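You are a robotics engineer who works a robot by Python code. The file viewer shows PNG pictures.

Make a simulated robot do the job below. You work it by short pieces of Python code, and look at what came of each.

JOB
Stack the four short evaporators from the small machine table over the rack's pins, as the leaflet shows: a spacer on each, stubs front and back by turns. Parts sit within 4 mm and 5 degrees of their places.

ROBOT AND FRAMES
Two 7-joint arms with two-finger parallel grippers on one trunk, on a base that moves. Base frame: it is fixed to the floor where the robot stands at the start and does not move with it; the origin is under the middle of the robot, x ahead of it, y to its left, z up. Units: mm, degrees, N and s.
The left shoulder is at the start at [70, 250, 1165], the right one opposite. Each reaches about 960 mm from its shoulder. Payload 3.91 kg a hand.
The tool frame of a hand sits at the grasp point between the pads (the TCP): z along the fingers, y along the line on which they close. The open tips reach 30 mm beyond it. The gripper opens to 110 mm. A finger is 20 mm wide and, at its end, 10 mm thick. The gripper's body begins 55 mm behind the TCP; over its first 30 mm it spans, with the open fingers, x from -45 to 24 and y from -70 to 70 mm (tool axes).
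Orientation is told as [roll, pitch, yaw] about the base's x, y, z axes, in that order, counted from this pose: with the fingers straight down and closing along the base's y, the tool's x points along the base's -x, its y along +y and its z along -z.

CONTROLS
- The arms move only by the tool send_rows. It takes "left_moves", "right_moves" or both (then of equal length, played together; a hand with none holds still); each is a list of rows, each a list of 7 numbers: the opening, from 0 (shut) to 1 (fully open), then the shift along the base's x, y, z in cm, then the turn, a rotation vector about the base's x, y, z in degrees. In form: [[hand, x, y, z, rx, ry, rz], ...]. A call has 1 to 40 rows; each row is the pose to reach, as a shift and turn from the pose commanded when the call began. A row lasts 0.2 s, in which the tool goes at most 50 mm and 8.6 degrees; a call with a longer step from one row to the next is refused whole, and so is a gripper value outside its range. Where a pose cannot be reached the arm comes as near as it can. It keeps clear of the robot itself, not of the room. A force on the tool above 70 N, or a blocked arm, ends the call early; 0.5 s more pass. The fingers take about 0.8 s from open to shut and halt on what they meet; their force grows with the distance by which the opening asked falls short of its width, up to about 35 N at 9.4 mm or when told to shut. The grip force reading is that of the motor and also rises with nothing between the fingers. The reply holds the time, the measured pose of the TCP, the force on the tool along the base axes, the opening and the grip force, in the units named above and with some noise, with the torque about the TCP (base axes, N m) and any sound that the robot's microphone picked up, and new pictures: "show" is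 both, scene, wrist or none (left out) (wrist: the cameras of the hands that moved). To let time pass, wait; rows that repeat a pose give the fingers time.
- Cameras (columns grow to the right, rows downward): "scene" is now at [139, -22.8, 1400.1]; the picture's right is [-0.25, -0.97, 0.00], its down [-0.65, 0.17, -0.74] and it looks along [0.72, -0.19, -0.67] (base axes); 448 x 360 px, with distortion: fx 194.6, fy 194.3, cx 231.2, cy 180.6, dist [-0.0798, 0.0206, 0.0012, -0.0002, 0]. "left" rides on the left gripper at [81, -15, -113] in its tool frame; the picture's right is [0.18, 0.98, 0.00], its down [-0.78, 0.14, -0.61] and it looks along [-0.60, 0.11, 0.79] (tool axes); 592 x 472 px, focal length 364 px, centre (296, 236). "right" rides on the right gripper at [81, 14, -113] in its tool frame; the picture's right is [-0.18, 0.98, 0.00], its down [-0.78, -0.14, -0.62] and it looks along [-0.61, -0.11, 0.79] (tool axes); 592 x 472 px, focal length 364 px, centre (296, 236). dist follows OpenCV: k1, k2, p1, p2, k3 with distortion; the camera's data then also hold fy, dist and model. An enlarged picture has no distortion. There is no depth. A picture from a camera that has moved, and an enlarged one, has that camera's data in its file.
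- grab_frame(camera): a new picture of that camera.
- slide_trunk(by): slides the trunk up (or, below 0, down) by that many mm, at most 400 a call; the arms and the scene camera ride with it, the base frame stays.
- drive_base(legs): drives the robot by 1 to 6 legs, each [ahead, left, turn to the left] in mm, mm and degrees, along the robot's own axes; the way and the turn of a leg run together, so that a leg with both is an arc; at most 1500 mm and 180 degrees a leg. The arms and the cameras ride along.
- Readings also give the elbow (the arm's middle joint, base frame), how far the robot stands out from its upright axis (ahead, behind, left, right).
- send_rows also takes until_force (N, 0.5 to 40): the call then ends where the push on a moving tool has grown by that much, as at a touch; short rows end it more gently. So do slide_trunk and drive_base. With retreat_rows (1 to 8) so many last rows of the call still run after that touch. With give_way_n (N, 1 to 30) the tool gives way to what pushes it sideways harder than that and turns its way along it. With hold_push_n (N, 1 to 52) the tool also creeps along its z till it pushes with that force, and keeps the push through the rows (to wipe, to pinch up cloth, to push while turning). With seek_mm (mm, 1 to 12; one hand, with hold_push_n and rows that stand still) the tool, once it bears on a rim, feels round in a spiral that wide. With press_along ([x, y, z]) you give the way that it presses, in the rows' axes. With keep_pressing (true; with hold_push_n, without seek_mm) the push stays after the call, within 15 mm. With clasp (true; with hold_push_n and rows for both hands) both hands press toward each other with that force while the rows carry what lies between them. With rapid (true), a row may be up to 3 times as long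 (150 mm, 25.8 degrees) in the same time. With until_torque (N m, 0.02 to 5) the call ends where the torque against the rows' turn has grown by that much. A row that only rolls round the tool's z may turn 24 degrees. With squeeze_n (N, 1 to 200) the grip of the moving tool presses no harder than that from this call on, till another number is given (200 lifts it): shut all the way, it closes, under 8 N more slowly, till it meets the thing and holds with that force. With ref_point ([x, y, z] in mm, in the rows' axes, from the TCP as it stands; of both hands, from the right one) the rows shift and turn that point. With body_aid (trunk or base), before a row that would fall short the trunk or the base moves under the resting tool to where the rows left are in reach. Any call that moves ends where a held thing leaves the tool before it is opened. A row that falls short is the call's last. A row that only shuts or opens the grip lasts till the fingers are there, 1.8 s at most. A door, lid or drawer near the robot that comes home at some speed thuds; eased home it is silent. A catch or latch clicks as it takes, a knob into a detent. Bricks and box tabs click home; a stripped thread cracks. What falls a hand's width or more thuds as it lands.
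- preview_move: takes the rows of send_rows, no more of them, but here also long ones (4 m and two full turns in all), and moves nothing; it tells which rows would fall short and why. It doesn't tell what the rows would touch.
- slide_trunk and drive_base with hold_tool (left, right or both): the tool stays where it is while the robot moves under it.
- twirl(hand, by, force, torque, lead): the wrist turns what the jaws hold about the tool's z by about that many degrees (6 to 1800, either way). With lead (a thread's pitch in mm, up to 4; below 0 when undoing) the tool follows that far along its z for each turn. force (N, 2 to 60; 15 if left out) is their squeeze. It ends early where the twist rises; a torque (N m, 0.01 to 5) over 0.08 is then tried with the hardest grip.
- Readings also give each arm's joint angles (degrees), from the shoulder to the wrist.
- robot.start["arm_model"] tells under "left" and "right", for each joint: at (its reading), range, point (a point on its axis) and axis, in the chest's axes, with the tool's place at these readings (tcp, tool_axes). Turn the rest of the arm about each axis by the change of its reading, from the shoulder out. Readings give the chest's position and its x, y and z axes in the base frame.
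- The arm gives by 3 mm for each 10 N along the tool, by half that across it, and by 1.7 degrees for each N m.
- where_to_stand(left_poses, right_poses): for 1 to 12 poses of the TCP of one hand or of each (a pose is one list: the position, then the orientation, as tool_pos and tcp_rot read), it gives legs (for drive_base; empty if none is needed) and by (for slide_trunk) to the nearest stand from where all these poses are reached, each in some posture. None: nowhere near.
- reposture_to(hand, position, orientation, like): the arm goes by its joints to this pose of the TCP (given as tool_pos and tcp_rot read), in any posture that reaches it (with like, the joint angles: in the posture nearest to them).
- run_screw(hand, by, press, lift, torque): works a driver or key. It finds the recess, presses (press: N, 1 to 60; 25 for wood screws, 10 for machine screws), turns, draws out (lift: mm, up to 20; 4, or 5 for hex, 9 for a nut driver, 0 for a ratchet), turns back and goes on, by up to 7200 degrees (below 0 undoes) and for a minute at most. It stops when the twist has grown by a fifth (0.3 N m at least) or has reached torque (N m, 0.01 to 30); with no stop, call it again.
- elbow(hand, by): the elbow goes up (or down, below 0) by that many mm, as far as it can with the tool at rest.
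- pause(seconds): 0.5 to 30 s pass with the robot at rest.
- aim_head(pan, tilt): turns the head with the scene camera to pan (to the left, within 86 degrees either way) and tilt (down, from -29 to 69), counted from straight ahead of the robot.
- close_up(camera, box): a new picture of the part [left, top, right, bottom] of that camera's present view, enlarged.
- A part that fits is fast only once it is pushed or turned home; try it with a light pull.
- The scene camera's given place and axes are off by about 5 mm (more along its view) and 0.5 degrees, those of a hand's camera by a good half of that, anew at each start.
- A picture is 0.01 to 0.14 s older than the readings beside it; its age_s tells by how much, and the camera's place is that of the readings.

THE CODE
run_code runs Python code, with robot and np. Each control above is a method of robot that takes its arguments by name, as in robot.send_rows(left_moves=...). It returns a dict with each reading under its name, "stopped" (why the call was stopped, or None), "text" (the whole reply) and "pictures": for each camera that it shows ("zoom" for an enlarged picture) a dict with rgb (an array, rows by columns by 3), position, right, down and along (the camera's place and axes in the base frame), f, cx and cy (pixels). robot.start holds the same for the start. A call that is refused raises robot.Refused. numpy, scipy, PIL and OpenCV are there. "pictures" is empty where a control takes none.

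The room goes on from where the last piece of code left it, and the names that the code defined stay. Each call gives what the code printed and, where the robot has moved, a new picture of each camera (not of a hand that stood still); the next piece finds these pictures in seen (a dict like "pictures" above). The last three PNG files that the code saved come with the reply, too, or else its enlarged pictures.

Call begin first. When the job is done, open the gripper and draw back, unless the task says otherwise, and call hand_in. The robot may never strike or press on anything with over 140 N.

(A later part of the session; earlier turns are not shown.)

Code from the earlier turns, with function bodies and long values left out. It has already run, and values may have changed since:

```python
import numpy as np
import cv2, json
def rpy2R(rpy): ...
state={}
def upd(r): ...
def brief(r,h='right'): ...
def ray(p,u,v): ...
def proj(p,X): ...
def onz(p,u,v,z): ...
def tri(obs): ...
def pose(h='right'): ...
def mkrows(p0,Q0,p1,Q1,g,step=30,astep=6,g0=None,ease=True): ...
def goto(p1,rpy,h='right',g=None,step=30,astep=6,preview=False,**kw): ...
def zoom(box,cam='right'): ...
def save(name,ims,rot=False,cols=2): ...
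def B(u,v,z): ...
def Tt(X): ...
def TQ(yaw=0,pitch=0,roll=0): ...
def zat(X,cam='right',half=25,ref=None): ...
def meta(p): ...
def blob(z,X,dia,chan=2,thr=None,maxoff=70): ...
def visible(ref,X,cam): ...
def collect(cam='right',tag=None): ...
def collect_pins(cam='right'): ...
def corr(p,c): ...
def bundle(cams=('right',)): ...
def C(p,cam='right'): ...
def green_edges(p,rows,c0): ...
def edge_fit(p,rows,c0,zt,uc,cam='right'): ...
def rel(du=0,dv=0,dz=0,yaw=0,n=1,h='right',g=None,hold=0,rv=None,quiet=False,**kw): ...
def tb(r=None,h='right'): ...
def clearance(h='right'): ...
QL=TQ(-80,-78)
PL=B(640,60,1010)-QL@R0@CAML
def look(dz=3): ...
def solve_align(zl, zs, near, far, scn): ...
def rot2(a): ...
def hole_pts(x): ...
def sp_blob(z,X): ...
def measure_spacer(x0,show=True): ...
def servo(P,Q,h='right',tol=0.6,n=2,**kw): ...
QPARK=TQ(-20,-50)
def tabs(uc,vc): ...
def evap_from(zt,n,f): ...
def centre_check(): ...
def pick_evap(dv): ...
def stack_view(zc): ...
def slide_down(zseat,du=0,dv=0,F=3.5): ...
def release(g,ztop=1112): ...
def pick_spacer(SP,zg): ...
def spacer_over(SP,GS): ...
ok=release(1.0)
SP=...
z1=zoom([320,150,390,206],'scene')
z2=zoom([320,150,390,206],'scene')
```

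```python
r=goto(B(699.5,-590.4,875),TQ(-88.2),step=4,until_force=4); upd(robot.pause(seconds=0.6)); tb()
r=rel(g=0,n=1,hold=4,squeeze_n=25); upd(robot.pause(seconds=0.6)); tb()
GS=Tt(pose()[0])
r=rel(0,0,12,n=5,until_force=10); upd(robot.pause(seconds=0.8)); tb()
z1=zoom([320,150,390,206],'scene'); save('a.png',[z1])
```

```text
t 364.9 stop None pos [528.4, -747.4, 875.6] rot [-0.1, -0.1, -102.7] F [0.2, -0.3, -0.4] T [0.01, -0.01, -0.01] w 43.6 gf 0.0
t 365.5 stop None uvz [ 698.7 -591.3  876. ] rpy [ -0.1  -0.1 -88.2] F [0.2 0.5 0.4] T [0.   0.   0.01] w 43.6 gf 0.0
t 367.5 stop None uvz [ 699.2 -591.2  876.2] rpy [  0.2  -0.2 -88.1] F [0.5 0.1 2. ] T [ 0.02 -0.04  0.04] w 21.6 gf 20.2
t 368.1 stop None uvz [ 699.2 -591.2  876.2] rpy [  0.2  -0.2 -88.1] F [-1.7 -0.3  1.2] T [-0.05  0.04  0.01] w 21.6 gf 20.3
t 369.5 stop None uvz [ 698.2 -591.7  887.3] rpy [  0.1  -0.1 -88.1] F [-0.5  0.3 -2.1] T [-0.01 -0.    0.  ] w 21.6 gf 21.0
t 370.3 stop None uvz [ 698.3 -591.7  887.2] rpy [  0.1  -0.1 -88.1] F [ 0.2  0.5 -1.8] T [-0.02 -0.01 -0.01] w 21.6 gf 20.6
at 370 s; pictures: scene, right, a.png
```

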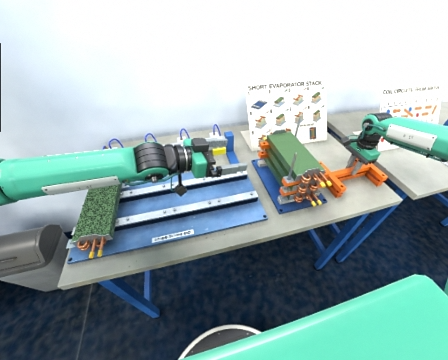

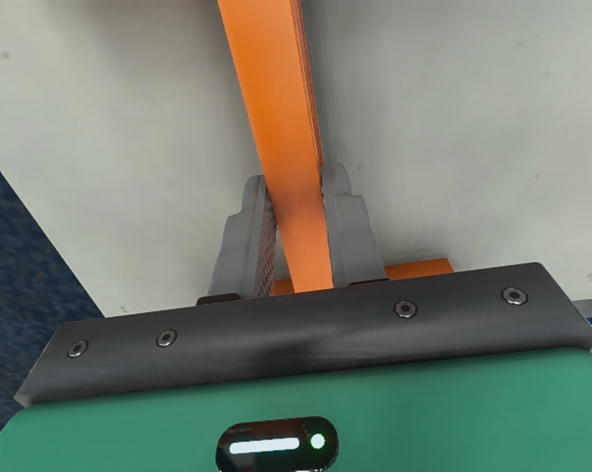

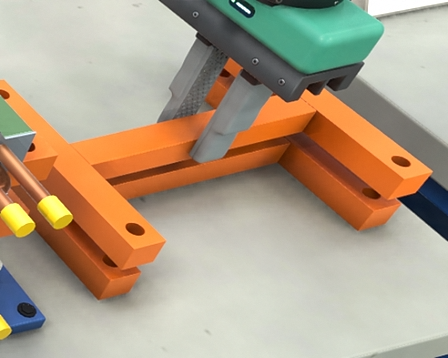

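```python
def spacer_over(SP,GS,zh=1091):
    u=754+(SP[1]-GS[1])+0.6
    r=goto(B(700,-590,1120),TQ(-89),step=22)
    r=goto(B(u,-329.5,1120),TQ(0),step=22,astep=5); upd(robot.pause(seconds=0.5))
    r=goto(B(u,-329.5,zh),TQ(0),step=6,until_force=4); upd(robot.pause(seconds=0.8)); tb()
    return look()
zl,zs=spacer_over(SP,GS)
```

```text
t 373.4 stop None pos [530.1, -747.0, 1120.4] rot [0.1, 0.1, -103.5] F [0.0, -0.1, -1.3] T [0.0, 0.03, 0.01] w 21.6 gf 20.8
t 377.8 stop None pos [649.7, -507.9, 1120.9] rot [-0.1, -0.1, -14.9] F [0.7, 0.4, -1.4] T [0.0, -0.01, 0.02] w 21.6 gf 20.7
t 380.2 stop None pos [648.5, -508.8, 1091.5] rot [0.1, 0.0, -14.5] F [0.3, 0.3, -1.4] T [-0.02, 0.01, -0.02] w 21.6 gf 21.5
t 381.0 stop None uvz [ 755.4 -330.2 1091.5] rpy [ 0.1  0.  -0. ] F [-0.6 -0.7 -1.4] T [0.01 0.02 0.  ] w 21.6 gf 20.4
at 381 s; pictures: scene, right, a.png
```

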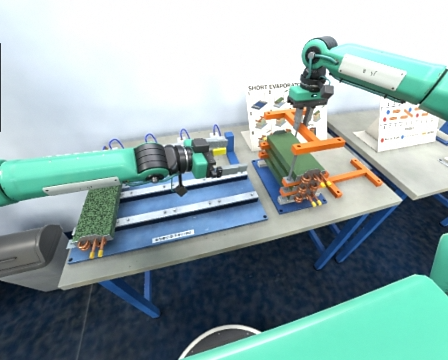

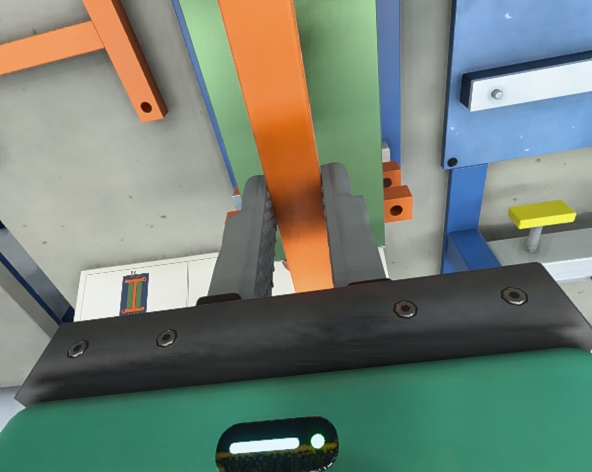

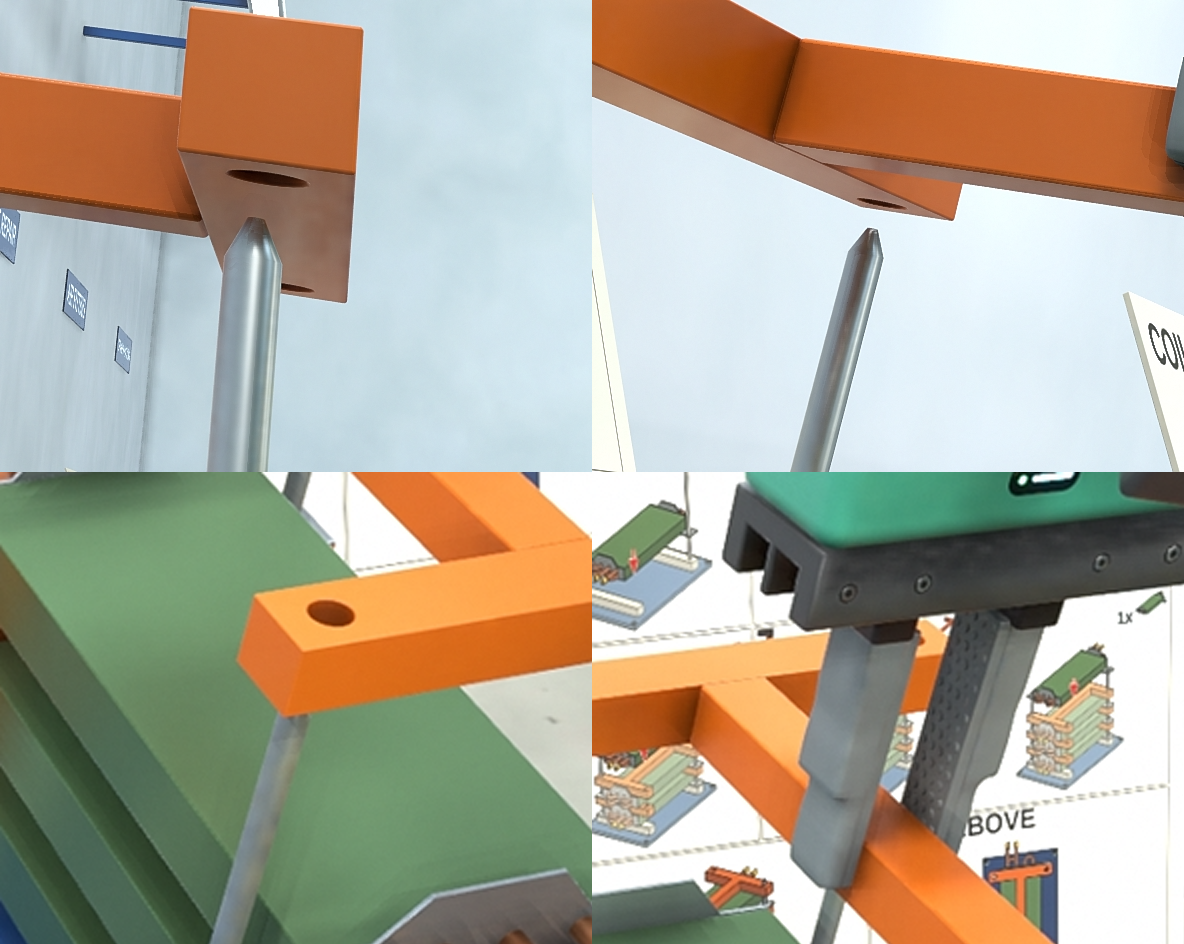

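```python
c=solve_align(zl,zs,[(256,219),(268,178)],[(872,229),(880,203)],[(292,720),(331,613)])
r=rel(c[0],c[1],-1.5,yaw=c[2],n=2,hold=3,until_force=4)
r=rel(0,0,-35,n=14,until_force=4); upd(robot.pause(seconds=0.6)); tb()
zl,zs=look(-8)
```

```text
lateral offsets [-1.19 -0.24 -1.57] -> correction du,dv,yaw [ 0.74  0.48 -0.33]
t 382.1 stop None uvz [ 755.9 -329.4 1089.7] rpy [ 0.1  0.  -0. ] F [-0.3  0.7 -1.7] T [ 0.03  0.02 -0.01] w 21.6 gf 21.3
t 385.4 stop None uvz [ 756.2 -328.5 1054.4] rpy [0.1 0.  0.1] F [-0.5  0.1 -1.2] T [0.02 0.03 0.  ] w 21.6 gf 20.4
t 386.0 stop None uvz [ 756.4 -328.8 1054.3] rpy [ 0.1  0.  -0. ] F [ 0.1 -0.3 -1.7] T [ 0.02 -0.    0.  ] w 21.6 gf 19.9
at 386 s; pictures: scene, right, a.png
```

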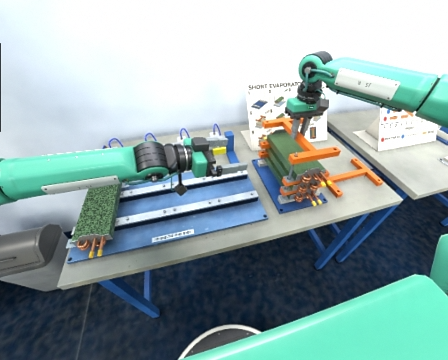

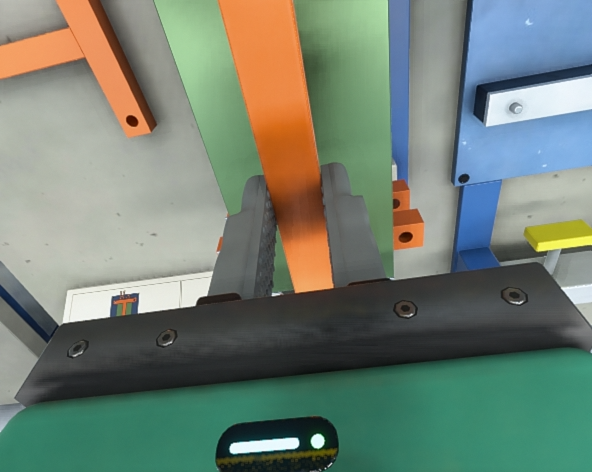

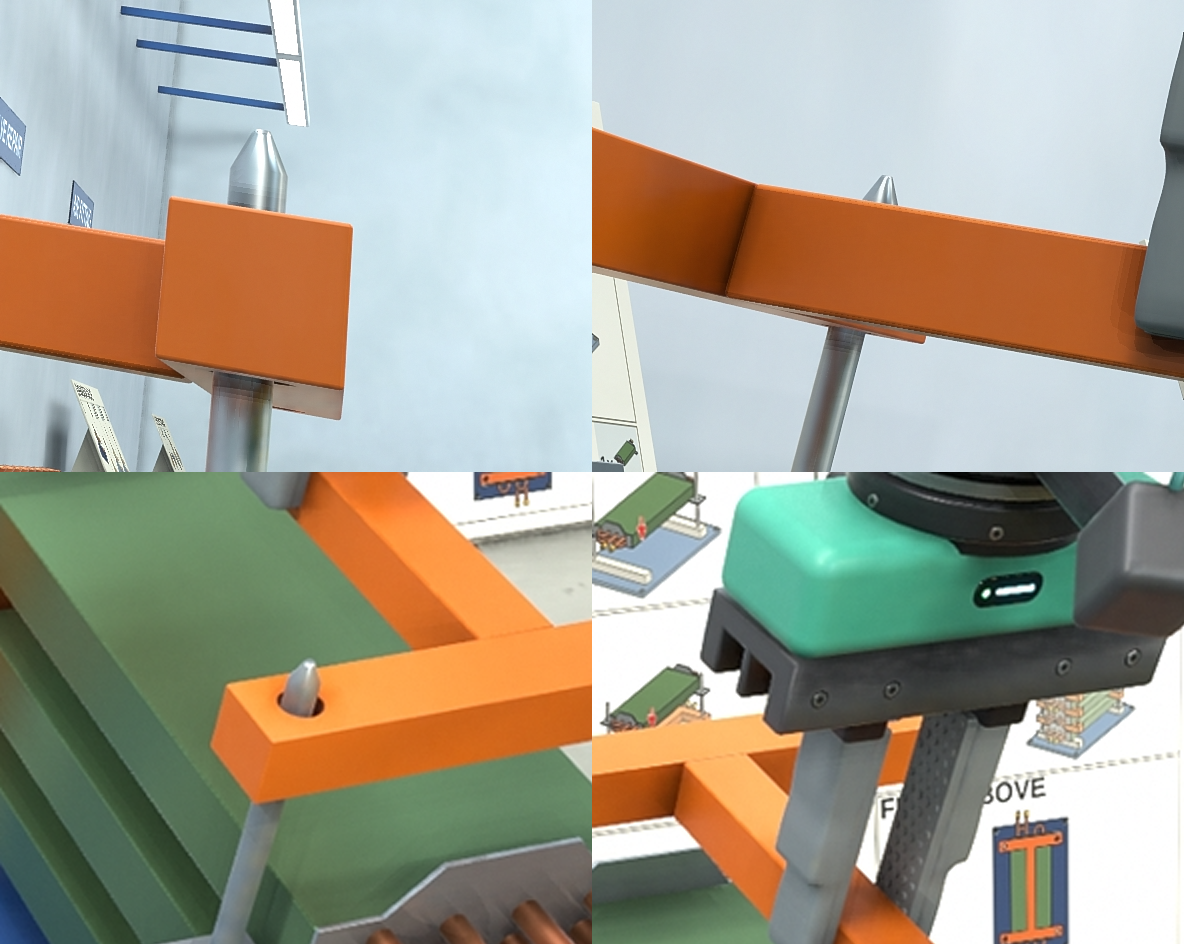

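```python
slide_down(1007,du=0.4,F=2.5); stack_view(980)
```

```text
t 387.8 stop None uvz [ 755.2 -329.5 1018.7] rpy [ 0.1  0.  -0. ] F [ 0.5  0.  -0.6] T [ 0.03 -0.    0.  ] w 21.6 gf 20.6
elbow [ 428. -509. 1228.] wrist [ 755. -330. 1209.] axis to pins [200, 203]
t 391.2 stop stopped in row 14 (right hand): the force on the tool changed by as much as was asked; the commanded pose now lies on the row's line, as far along as the tool got uvz [ 756.9 -330.  1006.4] rpy [ 0.2 -0.1  0. ] F [ 0.   0.6 -1.3] T [-0.02 -0.04 -0.01] w 21.6 gf 21.0
t 392.0 stop None uvz [ 755.7 -328.8 1006.9] rpy [ 0.1  0.  -0. ] F [ 0.1 -0.4  0. ] T [-0.01  0.01 -0.01] w 21.6 gf 20.9
elbow [ 429. -510. 1218.] wrist [ 756. -329. 1197.] axis to pins [191, 194]
at 392 s; pictures: scene, right, a.png
```

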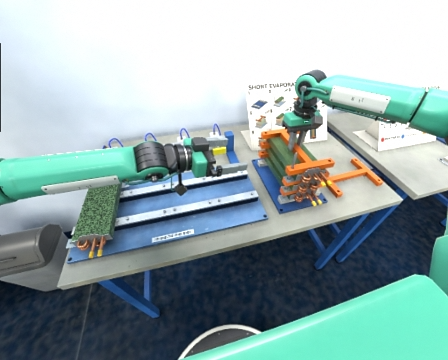

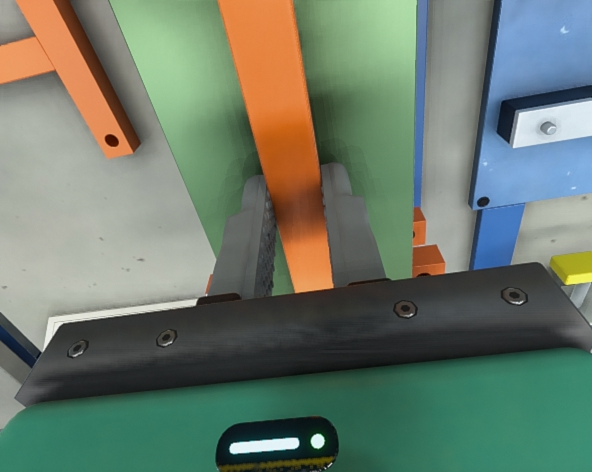

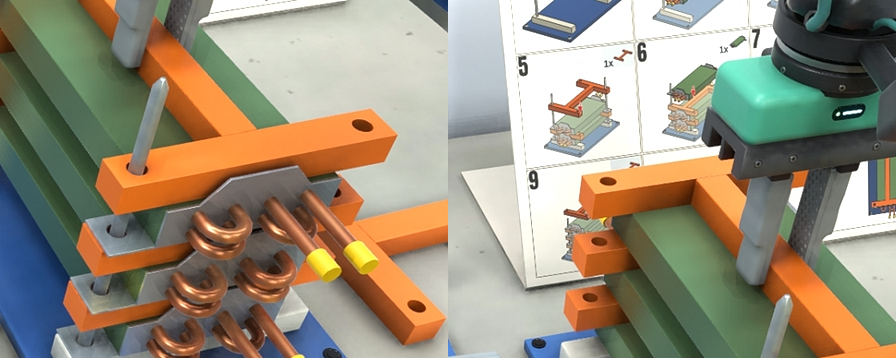

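```python
ok=release(0.45,1120)
if ok:
    r=goto(B(560,500,1160),QPARK,h='left')
    r=upd(robot.aim_head(pan=70,tilt=55)); a=r['pictures']['scene']
    r=upd(robot.aim_head(pan=45,tilt=25)); b=r['pictures']['scene']
    save('a.png',[a,b])
    r=upd(robot.aim_head(pan=-15,tilt=45))
```

```text
t 393.4 stop None uvz [ 755.2 -328.4 1006.5] rpy [ 0.2  0.  -0. ] F [1.  0.2 0.6] T [0.   0.   0.02] w 49.3 gf 0.0
t 395.4 stop None uvz [ 757.1 -327.9 1044.4] rpy [ 0.2  0.  -0. ] F [ 0.3 -0.5 -0.7] T [ 0.04  0.01 -0.01] w 49.3 gf 0.0
t 396.8 stop None uvz [ 755.3 -329.3 1119.8] rpy [ 0.2  0.1 -0. ] F [-0.1 -0.1 -0.8] T [ 0.01 -0.02  0.01] w 49.3 gf 0.0
t 402.3 stop None pos [665.8, 343.2, 1161.4] rot [0.0, -50.1, -35.0] F [-0.5, -0.1, -0.9] T [0.01, -0.02, -0.01] w 110.4 gf 0.1
at 407 s; pictures: scene, right, left, a.png
```

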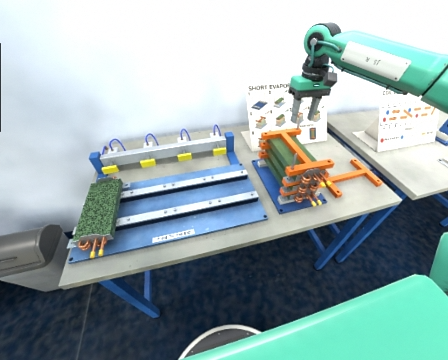

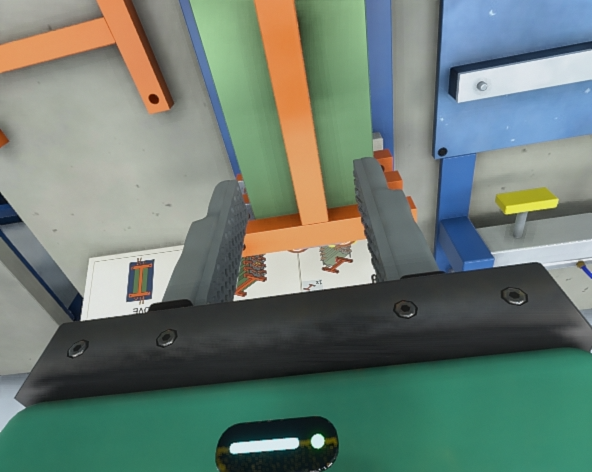

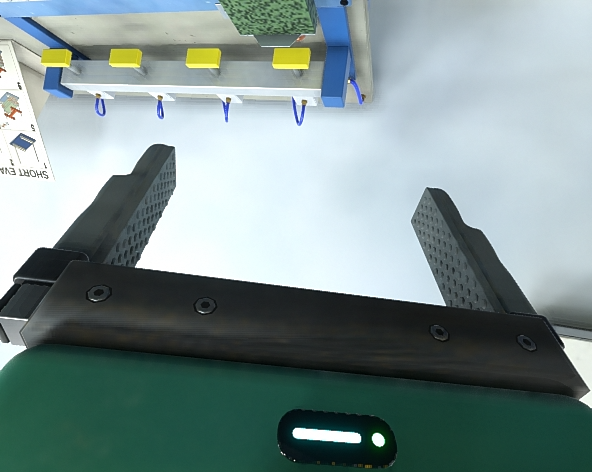

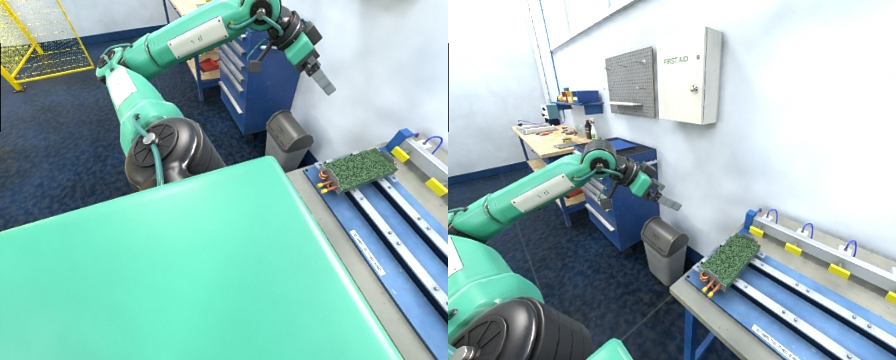

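```python
r=upd(robot.drive_base(legs=[[0,200,0]])); print(r['stopped'],r['robot x, y, heading'],Tt(pose()[0]),Tt(pose('left')[0]))
print(goto(B(640,345,1114),TQ(10),g=1.0,preview=True))
r=goto(B(640,345,1114),TQ(10),g=1.0)
r=goto(B(640,345,1060),TQ(10)); upd(robot.pause(seconds=0.6)); clearance(); print(state['right_joint angles'])
zt=tabs(747,356)
```

```text
None [189.2, 227.7, -14.7] [ 755.13 -125.32 1120.7 ] [ 558.9   702.93 1160.9 ]
every row is in reach
t 414.5 stop None pos [705.7, 172.5, 1112.5] rot [-0.2, 0.1, -4.7] F [0.3, 0.3, -0.9] T [0.01, -0.02, 0.02] w 110.1 gf 0.1
t 415.4 stop None pos [707.0, 174.3, 1060.1] rot [0.3, -0.1, -4.3] F [-0.8, 0.0, 0.3] T [-0.01, 0.0, 0.01] w 110.1 gf 0.1
elbow [ 573.  -20. 1293.] wrist [ 641.  345. 1250.] axis to pins [351, 533]
[110.0, 7.6, -99.2, 93.6, -70.8, 82.4, -107.3]
at 416 s; pictures: scene, right, left, a.png
```

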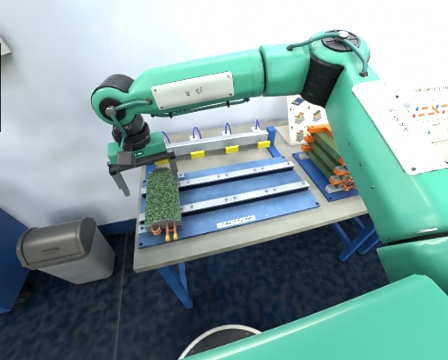

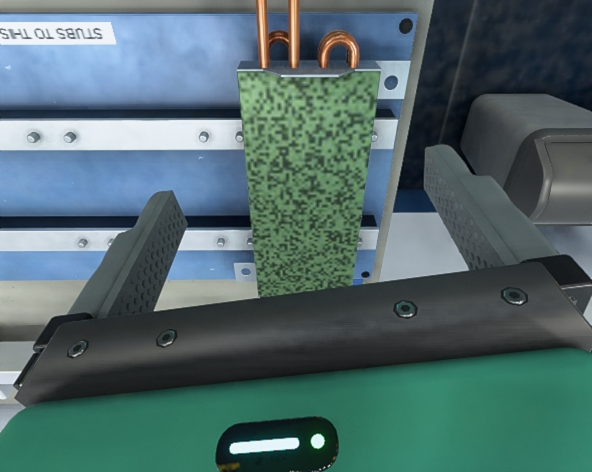

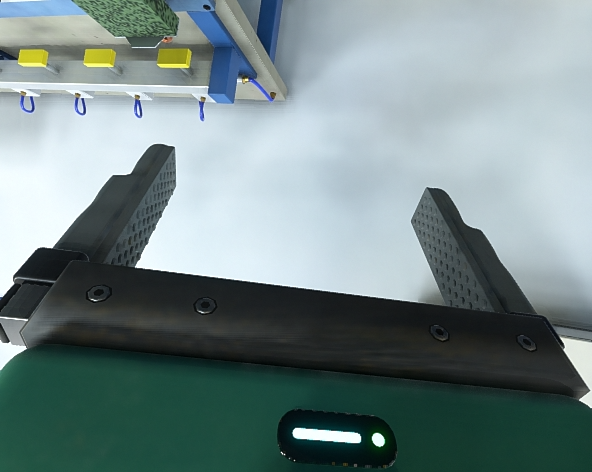

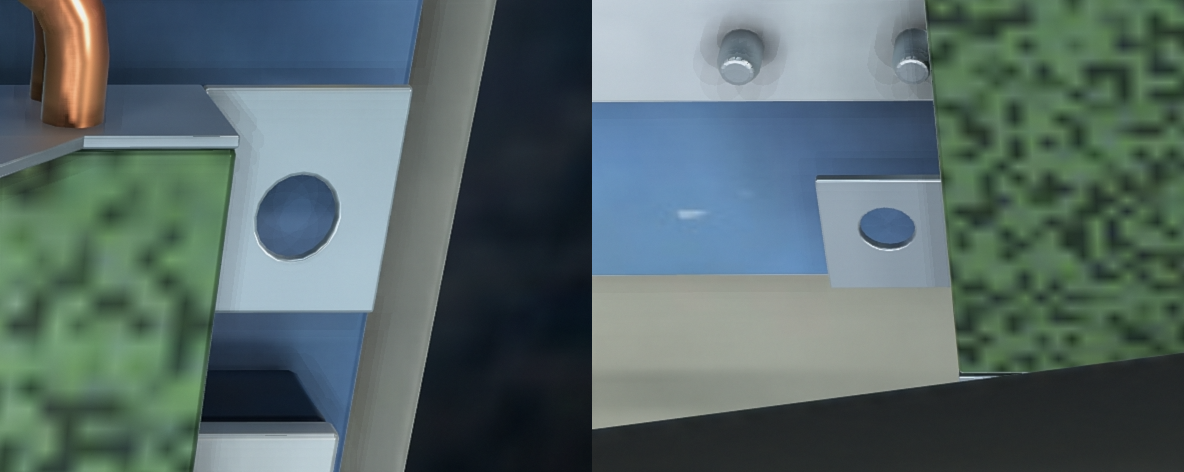

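```python
EC,EY=evap_from(zt,(297.5,217),(887.5,229))
r=goto(B(EC[0],EC[1],990),TQ(EY))
r=goto(B(EC[0],EC[1],932),TQ(EY),step=12,until_force=5); upd(robot.pause(seconds=0.6)); tb(); clearance()
def green_edges(p,rows,c0):
    im=p['rgb'].astype(float); g=(im[...,1]-np.maximum(im[...,0],im[...,2]))/(im[...,1]+10)
    m=cv2.morphologyEx((g>0.08).astype(np.uint8),cv2.MORPH_CLOSE,np.ones((15,15),np.uint8))
    Ls=[];Rs=[]
    for v in rows:
        for s,out in((-1,Ls),(1,Rs)):
            u=c0
            while 3<u<588 and m[v,u]: u+=s
            if 3<u<588: out.append((u-s*0.5+.5,v+.5))
    return np.array(Ls),np.array(Rs)
dv,dy=centre_check()
```

```text
centre [744.88 355.93 860.  ] yaw 0.16939869674645652 sep 253.62185431559868
t 417.9 stop None pos [810.0, 157.1, 989.5] rot [-0.1, 0.3, -14.1] F [-0.5, 0.4, 0.6] T [-0.05, 0.02, 0.02] w 110.1 gf 0.0
t 420.5 stop None pos [809.2, 160.4, 931.9] rot [-0.4, -0.3, -14.5] F [0.4, -0.8, 0.2] T [0.01, 0.01, 0.0] w 110.1 gf 0.0
t 421.1 stop None uvz [743.2 358.  932.4] rpy [-0.3 -0.2 -0.1] F [-0.7  0.2 -0.5] T [0.01 0.03 0.  ] w 110.1 gf 0.1
elbow [ 593.   27. 1211.] wrist [ 743.  359. 1122.] axis to pins [335, 527]
edges [304.84   0.   408.59  -0.1 ] width 103.7480886326801 dv -1.2821945071072491 dyaw 0.0528141675711516
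at 421 s; pictures: scene, right
```

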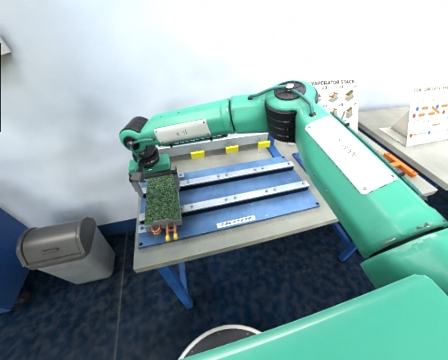

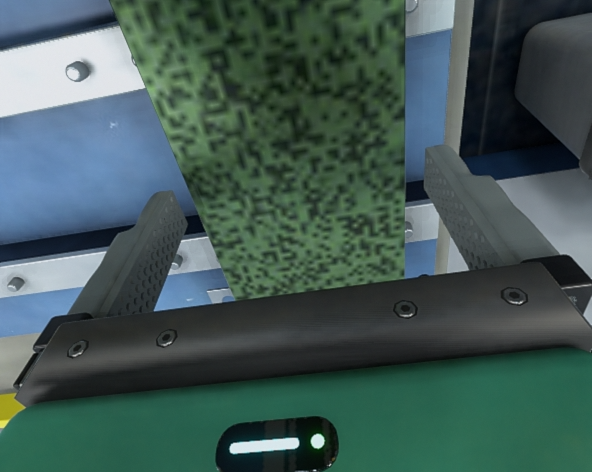

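```python
r=rel(1,-1.3,-9,n=4,hold=1,until_force=4); upd(robot.pause(seconds=0.6)); tb()
dv,dy=centre_check()
if abs(dv)<1.3: G=pick_evap(dv*0.7)
```

```text
t 422.4 stop None uvz [745.2 355.6 923.5] rpy [-0.3 -0.2 -0.1] F [ 0.1 -1.1 -0.3] T [0.02 0.01 0.01] w 110.1 gf 0.0
t 423.0 stop None uvz [745.2 355.6 923.5] rpy [-0.3 -0.2 -0.1] F [-0.7  0.1 -0.7] T [-0.01  0.02  0.03] w 110.1 gf 0.0
edges [304.98  -0.06 408.93  -0.15] width 103.9505449384236 dv 1.3452887334214552 dyaw -0.004458715759618287
at 423 s; pictures: scene, right
```

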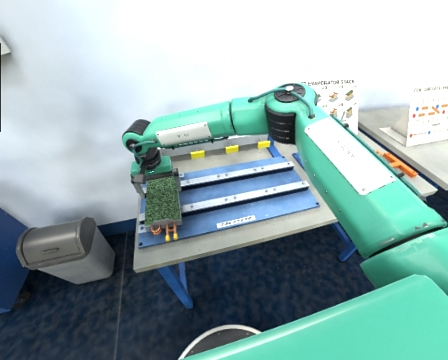

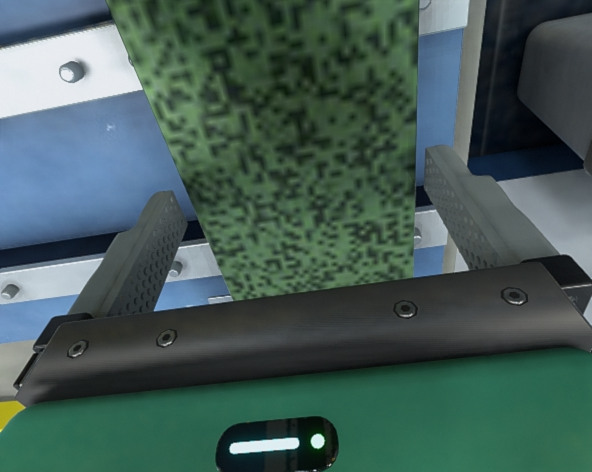

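```python
G=pick_evap(0.6)
```

```text
t 426.2 stop None uvz [745.2 356.2 886.9] rpy [-0.3 -0.2 -0.1] F [-0.2  0.1 -0.1] T [-0.02  0.03  0.06] w 110.1 gf 0.0
t 426.7 stop None uvz [745.2 356.3 886.9] rpy [-0.3 -0.2 -0.1] F [ 0.2 -0.3  1.2] T [0.02 0.01 0.02] w 110.1 gf 0.1
elbow [ 596.   31. 1182.] wrist [ 745.  357. 1077.] axis to pins [324, 520]
t 428.1 stop None uvz [745.2 355.8 886.9] rpy [-0.3 -0.3 -0.1] F [ 0.3 -0.4  0.5] T [-0.1  -0.17  0.  ] w 105.9 gf 22.0
t 428.7 stop None uvz [745.2 355.9 886.9] rpy [-0.3 -0.3 -0.1] F [ 0.7  1.  -0.6] T [-0.13 -0.07  0.05] w 105.9 gf 22.6
t 430.6 stop None uvz [745.9 356.1 910. ] rpy [-0.1 -0.3 -0.1] F [-0.3 -0.3 -3.1] T [ 0.05 -0.01  0.01] w 105.9 gf 22.1
t 431.4 stop None uvz [746.  356.2 910. ] rpy [-0.2 -0.3 -0.1] F [-0.9 -1.  -3.6] T [-0.03  0.02  0.01] w 105.9 gf 22.1
at 431 s; pictures: scene, right
```

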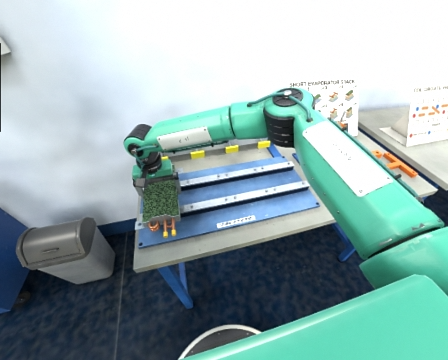

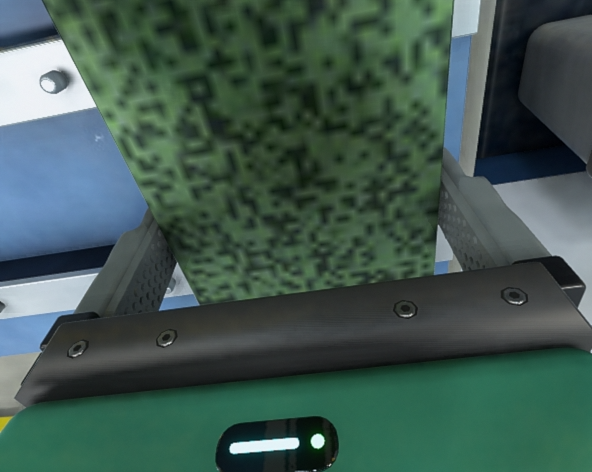

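```python
r=goto(B(735,345,1112),TQ(0),step=20)
r=goto(B(735,220,1112),TQ(-90),step=20,astep=5)
r=goto(B(745,100,1112),TQ(-180),step=20,astep=5); print(r['right_joint angles'])
r=upd(robot.drive_base(legs=[[0,-203,0]])); print(r['stopped'],r['robot x, y, heading']); tb()
r=goto(B(752.5,-329.5,1112),TQ(-180),step=20); tb(); clearance()
print(goto(PL,QL,h='left',preview=True))
```

```text
t 434.4 stop None pos [798.6, 152.9, 1112.3] rot [-0.1, -0.3, -14.6] F [-0.4, 0.5, -3.1] T [-0.01, 0.01, 0.0] w 105.9 gf 21.5
t 438.7 stop None pos [765.4, 26.4, 1112.1] rot [0.1, 0.0, -104.4] F [0.0, 0.3, -2.9] T [0.01, 0.03, 0.0] w 105.9 gf 22.3
t 443.3 stop None pos [747.4, -88.9, 1110.7] rot [0.3, 0.0, 165.4] F [0.2, 0.4, -3.4] T [-0.03, 0.0, 0.01] w 105.9 gf 22.5
[127.9, 28.2, -124.5, 90.9, -57.0, 77.6, 48.7]
None [139.9, 28.6, -14.7]
t 445.1 stop None uvz [ 743.8 -101.7 1112.7] rpy [  0.5   0.3 180. ] F [-0.2  0.7 -2.8] T [-0.04  0.01  0.  ] w 105.9 gf 22.4
t 448.7 stop None pos [643.8, -510.4, 1110.9] rot [0.0, -0.3, 165.4] F [0.3, -0.1, -3.5] T [0.0, -0.02, 0.0] w 105.9 gf 21.5
t 448.7 stop None uvz [ 751.1 -332.9 1110.9] rpy [  0.   -0.3 179.9] F [ 0.3 -0.  -3.5] T [ 0.01 -0.02  0.  ] w 105.9 gf 21.5
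elbow [ 414. -492. 1305.] wrist [ 752. -333. 1301.] axis to pins [278, 283]
every row is in reach
at 449 s; pictures: scene, right, left
```

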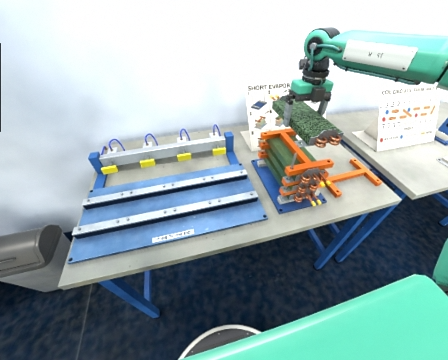

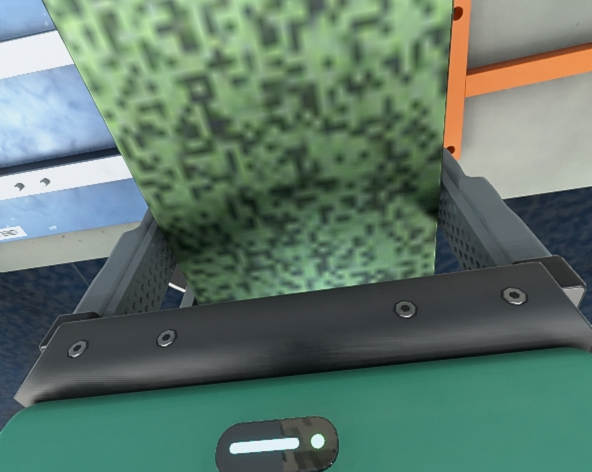

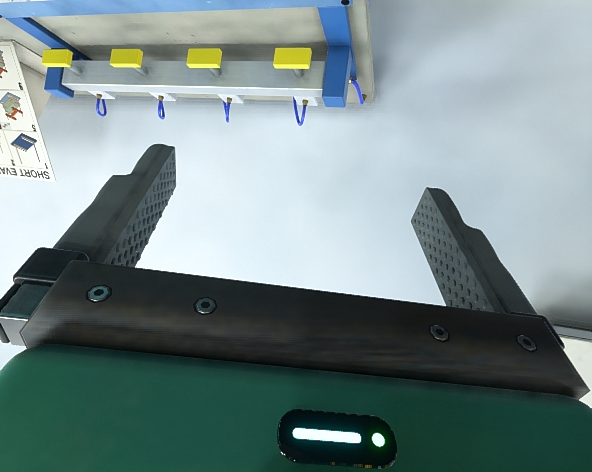

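```python
r=goto(PL,QL,h='left'); upd(robot.pause(seconds=0.5))
r=goto(B(752.5,-329.5,1081),TQ(-180.2),step=6,until_force=4); upd(robot.pause(seconds=0.8)); tb()
zl,zs=look()
```

```text
t 454.3 stop None pos [641.7, -230.7, 1064.1] rot [-0.6, -78.1, -93.8] F [0.3, -0.6, -0.6] T [0.03, -0.01, 0.04] w 110.4 gf 0.1
t 457.4 stop None pos [646.2, -507.0, 1081.7] rot [0.0, 0.1, 165.7] F [-0.3, 0.6, -2.4] T [0.01, 0.0, -0.03] w 105.9 gf 22.4
t 458.2 stop None uvz [ 752.6 -329.1 1081.7] rpy [   0.     0.1 -179.8] F [ 0.1  0.2 -2.8] T [ 0.03  0.01 -0.03] w 105.9 gf 22.2
at 458 s; pictures: scene, right, left, a.png
```

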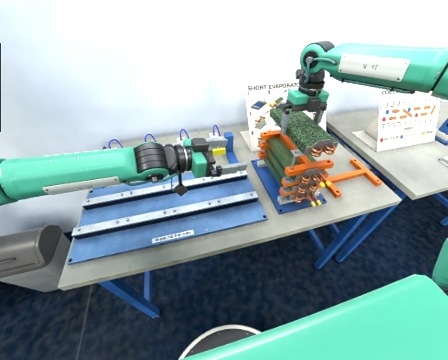

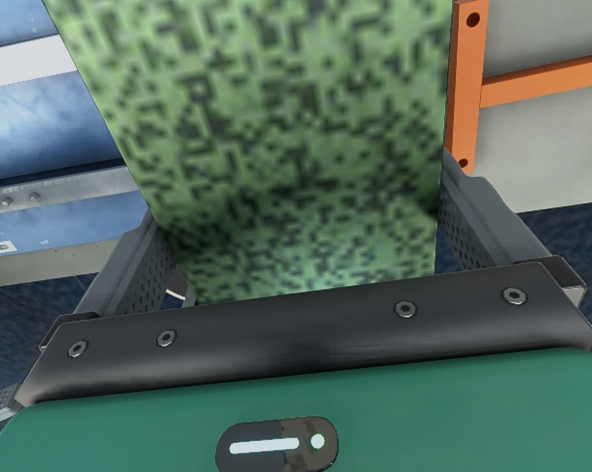

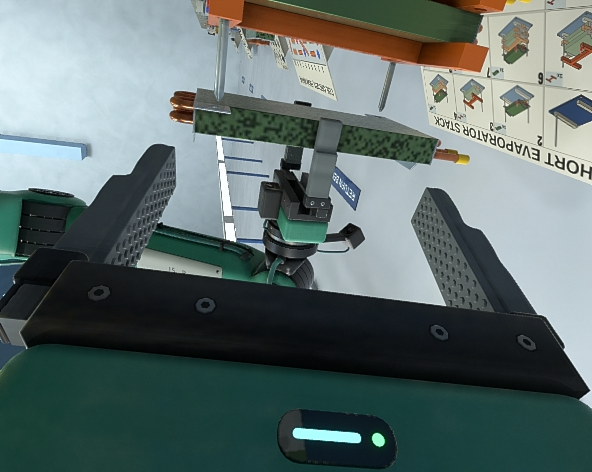

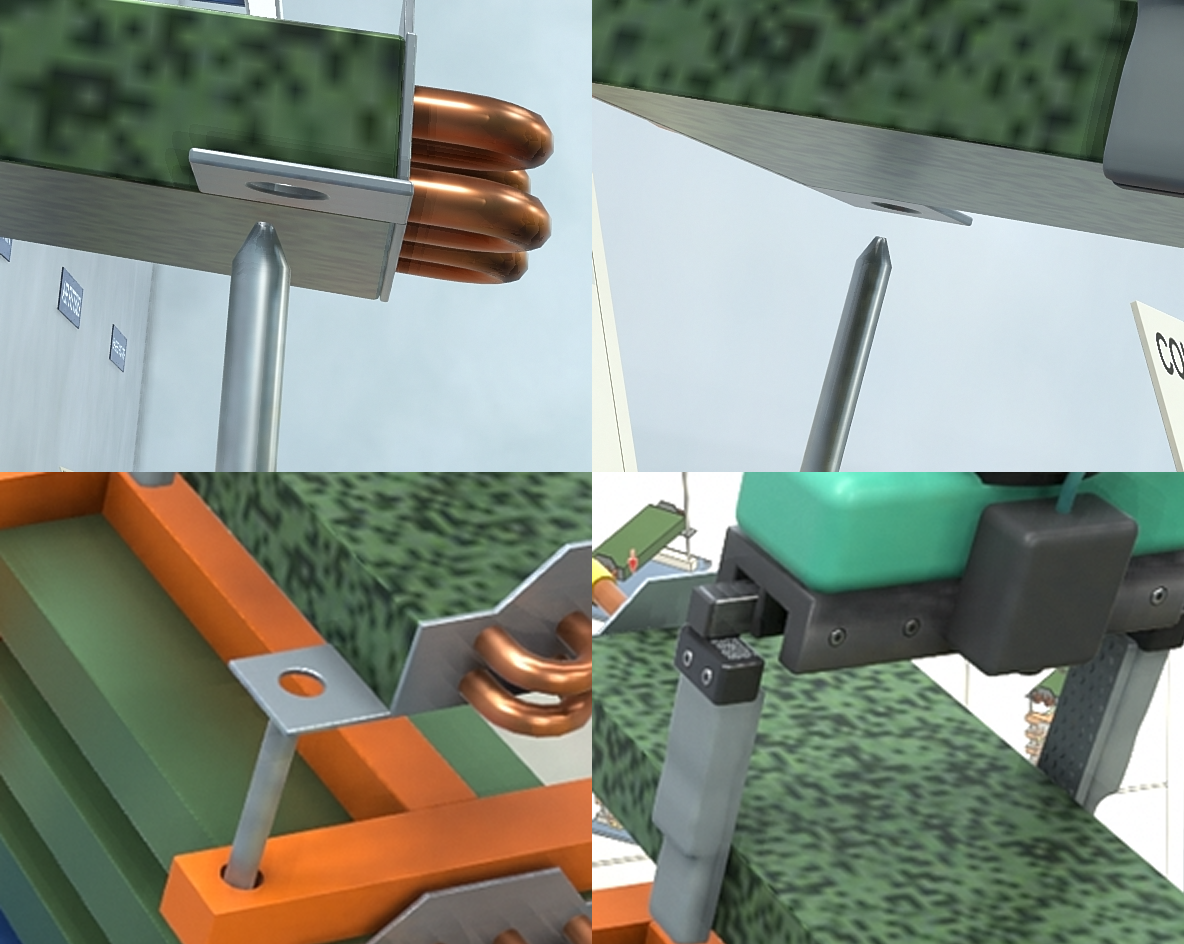

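```python
c=solve_align(zl,zs,[(264,223),(288,191)],[(880,237),(896,207)],[(281,738),(303,683)])
r=rel(c[0],c[1],-1.5,yaw=c[2],n=2,hold=3,until_force=4); upd(robot.pause(seconds=0.6)); tb()
zl,zs=look()
```

```text
lateral offsets [-2.88 -1.69 -1.3 ] -> correction du,dv,yaw [ 2.68 -0.9  -0.17]
t 459.3 stop None uvz [ 756.7 -328.3 1080.4] rpy [   0.     0.1 -179.8] F [ 0.5  1.1 -2.2] T [0.01 0.   0.02] w 105.9 gf 23.3
t 459.9 stop None uvz [ 756.7 -328.3 1080.3] rpy [   0.     0.1 -179.8] F [ 0.7  0.2 -2.5] T [-0.02  0.    0.01] w 105.9 gf 22.7
at 460 s; pictures: scene, right, a.png
```

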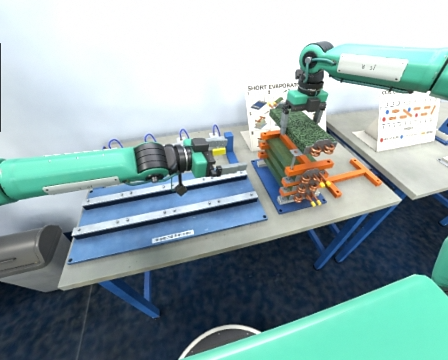

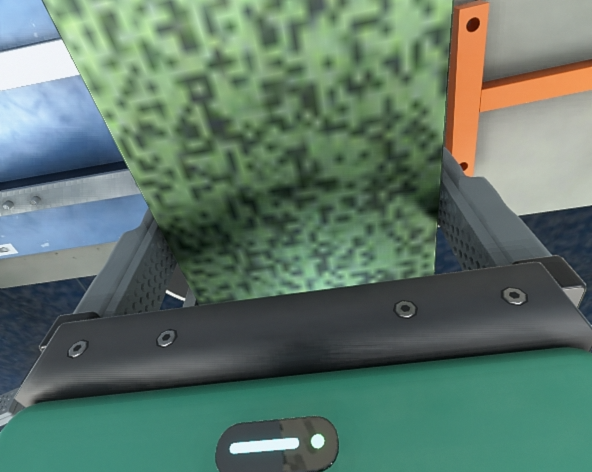

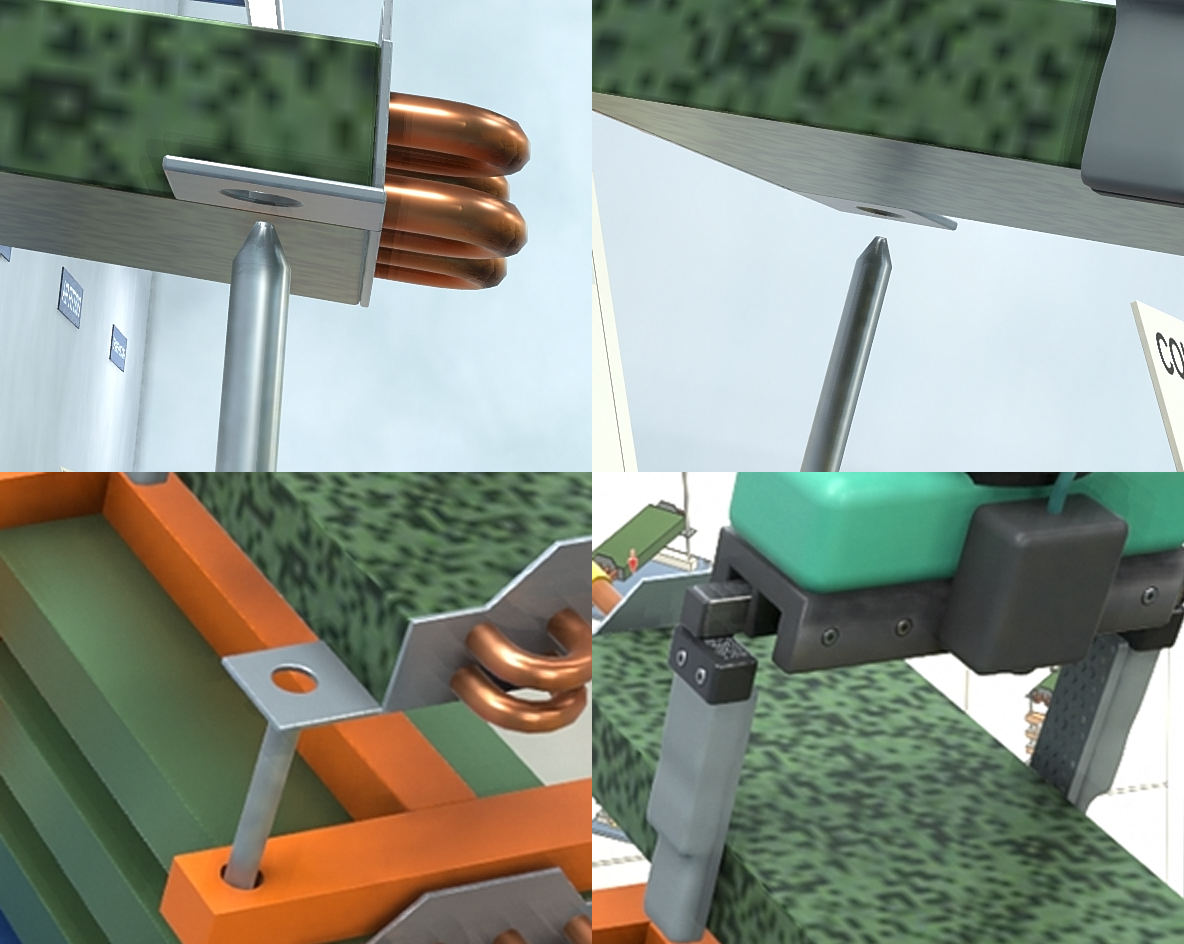

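```python
r=rel(-0.4,-0.4,-25,n=10,until_force=4); upd(robot.pause(seconds=0.6)); tb()
zl,zs=look(-8)
```

```text
t 462.4 stop None uvz [ 754.8 -329.3 1054.4] rpy [   0.     0.1 -179.8] F [ 0.6  0.2 -3.5] T [ 0.02  0.01 -0.01] w 105.9 gf 22.0
t 463.0 stop None uvz [ 754.5 -329.6 1054.6] rpy [   0.     0.1 -179.8] F [-0.6 -0.9 -3.1] T [ 0.   -0.01 -0.01] w 105.9 gf 21.9
at 463 s; pictures: scene, right, a.png
```

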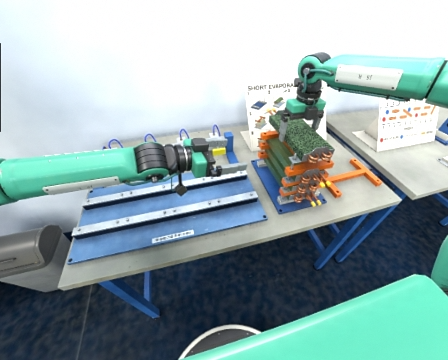

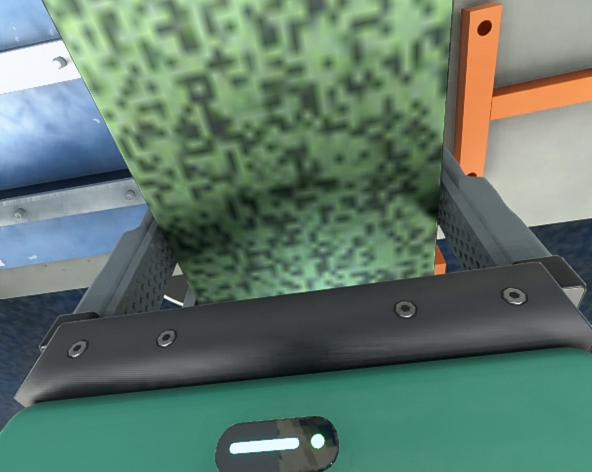

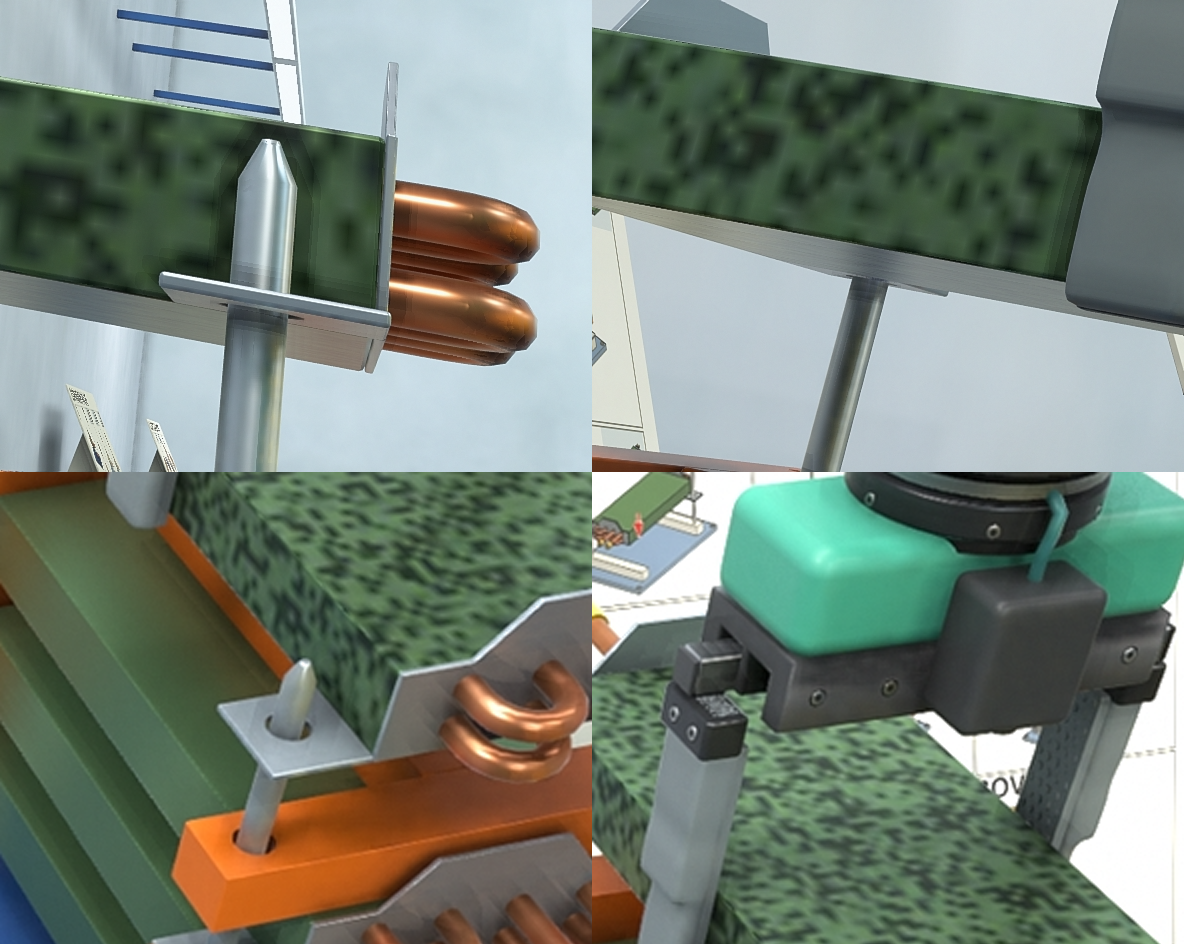

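```python
slide_down(1017,du=0.3); stack_view(1000)
```

```text
t 464.4 stop None uvz [ 754.2 -328.2 1032.3] rpy [   0.     0.1 -179.8] F [ 0.5  0.1 -3.8] T [ 0.02 -0.01  0.01] w 105.9 gf 22.2
elbow [ 421. -494. 1280.] wrist [ 754. -328. 1222.] axis to pins [213, 216]
t 467.4 stop stopped in row 13 (right hand): the force on the tool changed by as much as was asked; the commanded pose now lies on the row's line, as far along as the tool got uvz [ 756.4 -329.4 1017.9] rpy [ -0.1  -0.1 179.8] F [ 0.5 -0.5 -2.2] T [ 0.03 -0.12 -0.01] w 105.9 gf 22.2
t 468.2 stop None uvz [ 755.9 -329.1 1018.3] rpy [  0.2   0.  179.9] F [-0.1  0.2 -1.1] T [0.17 0.16 0.11] w 105.9 gf 22.3
elbow [ 428. -495. 1274.] wrist [ 756. -328. 1208.] axis to pins [203, 203]
at 468 s; pictures: scene, right, a.png
```

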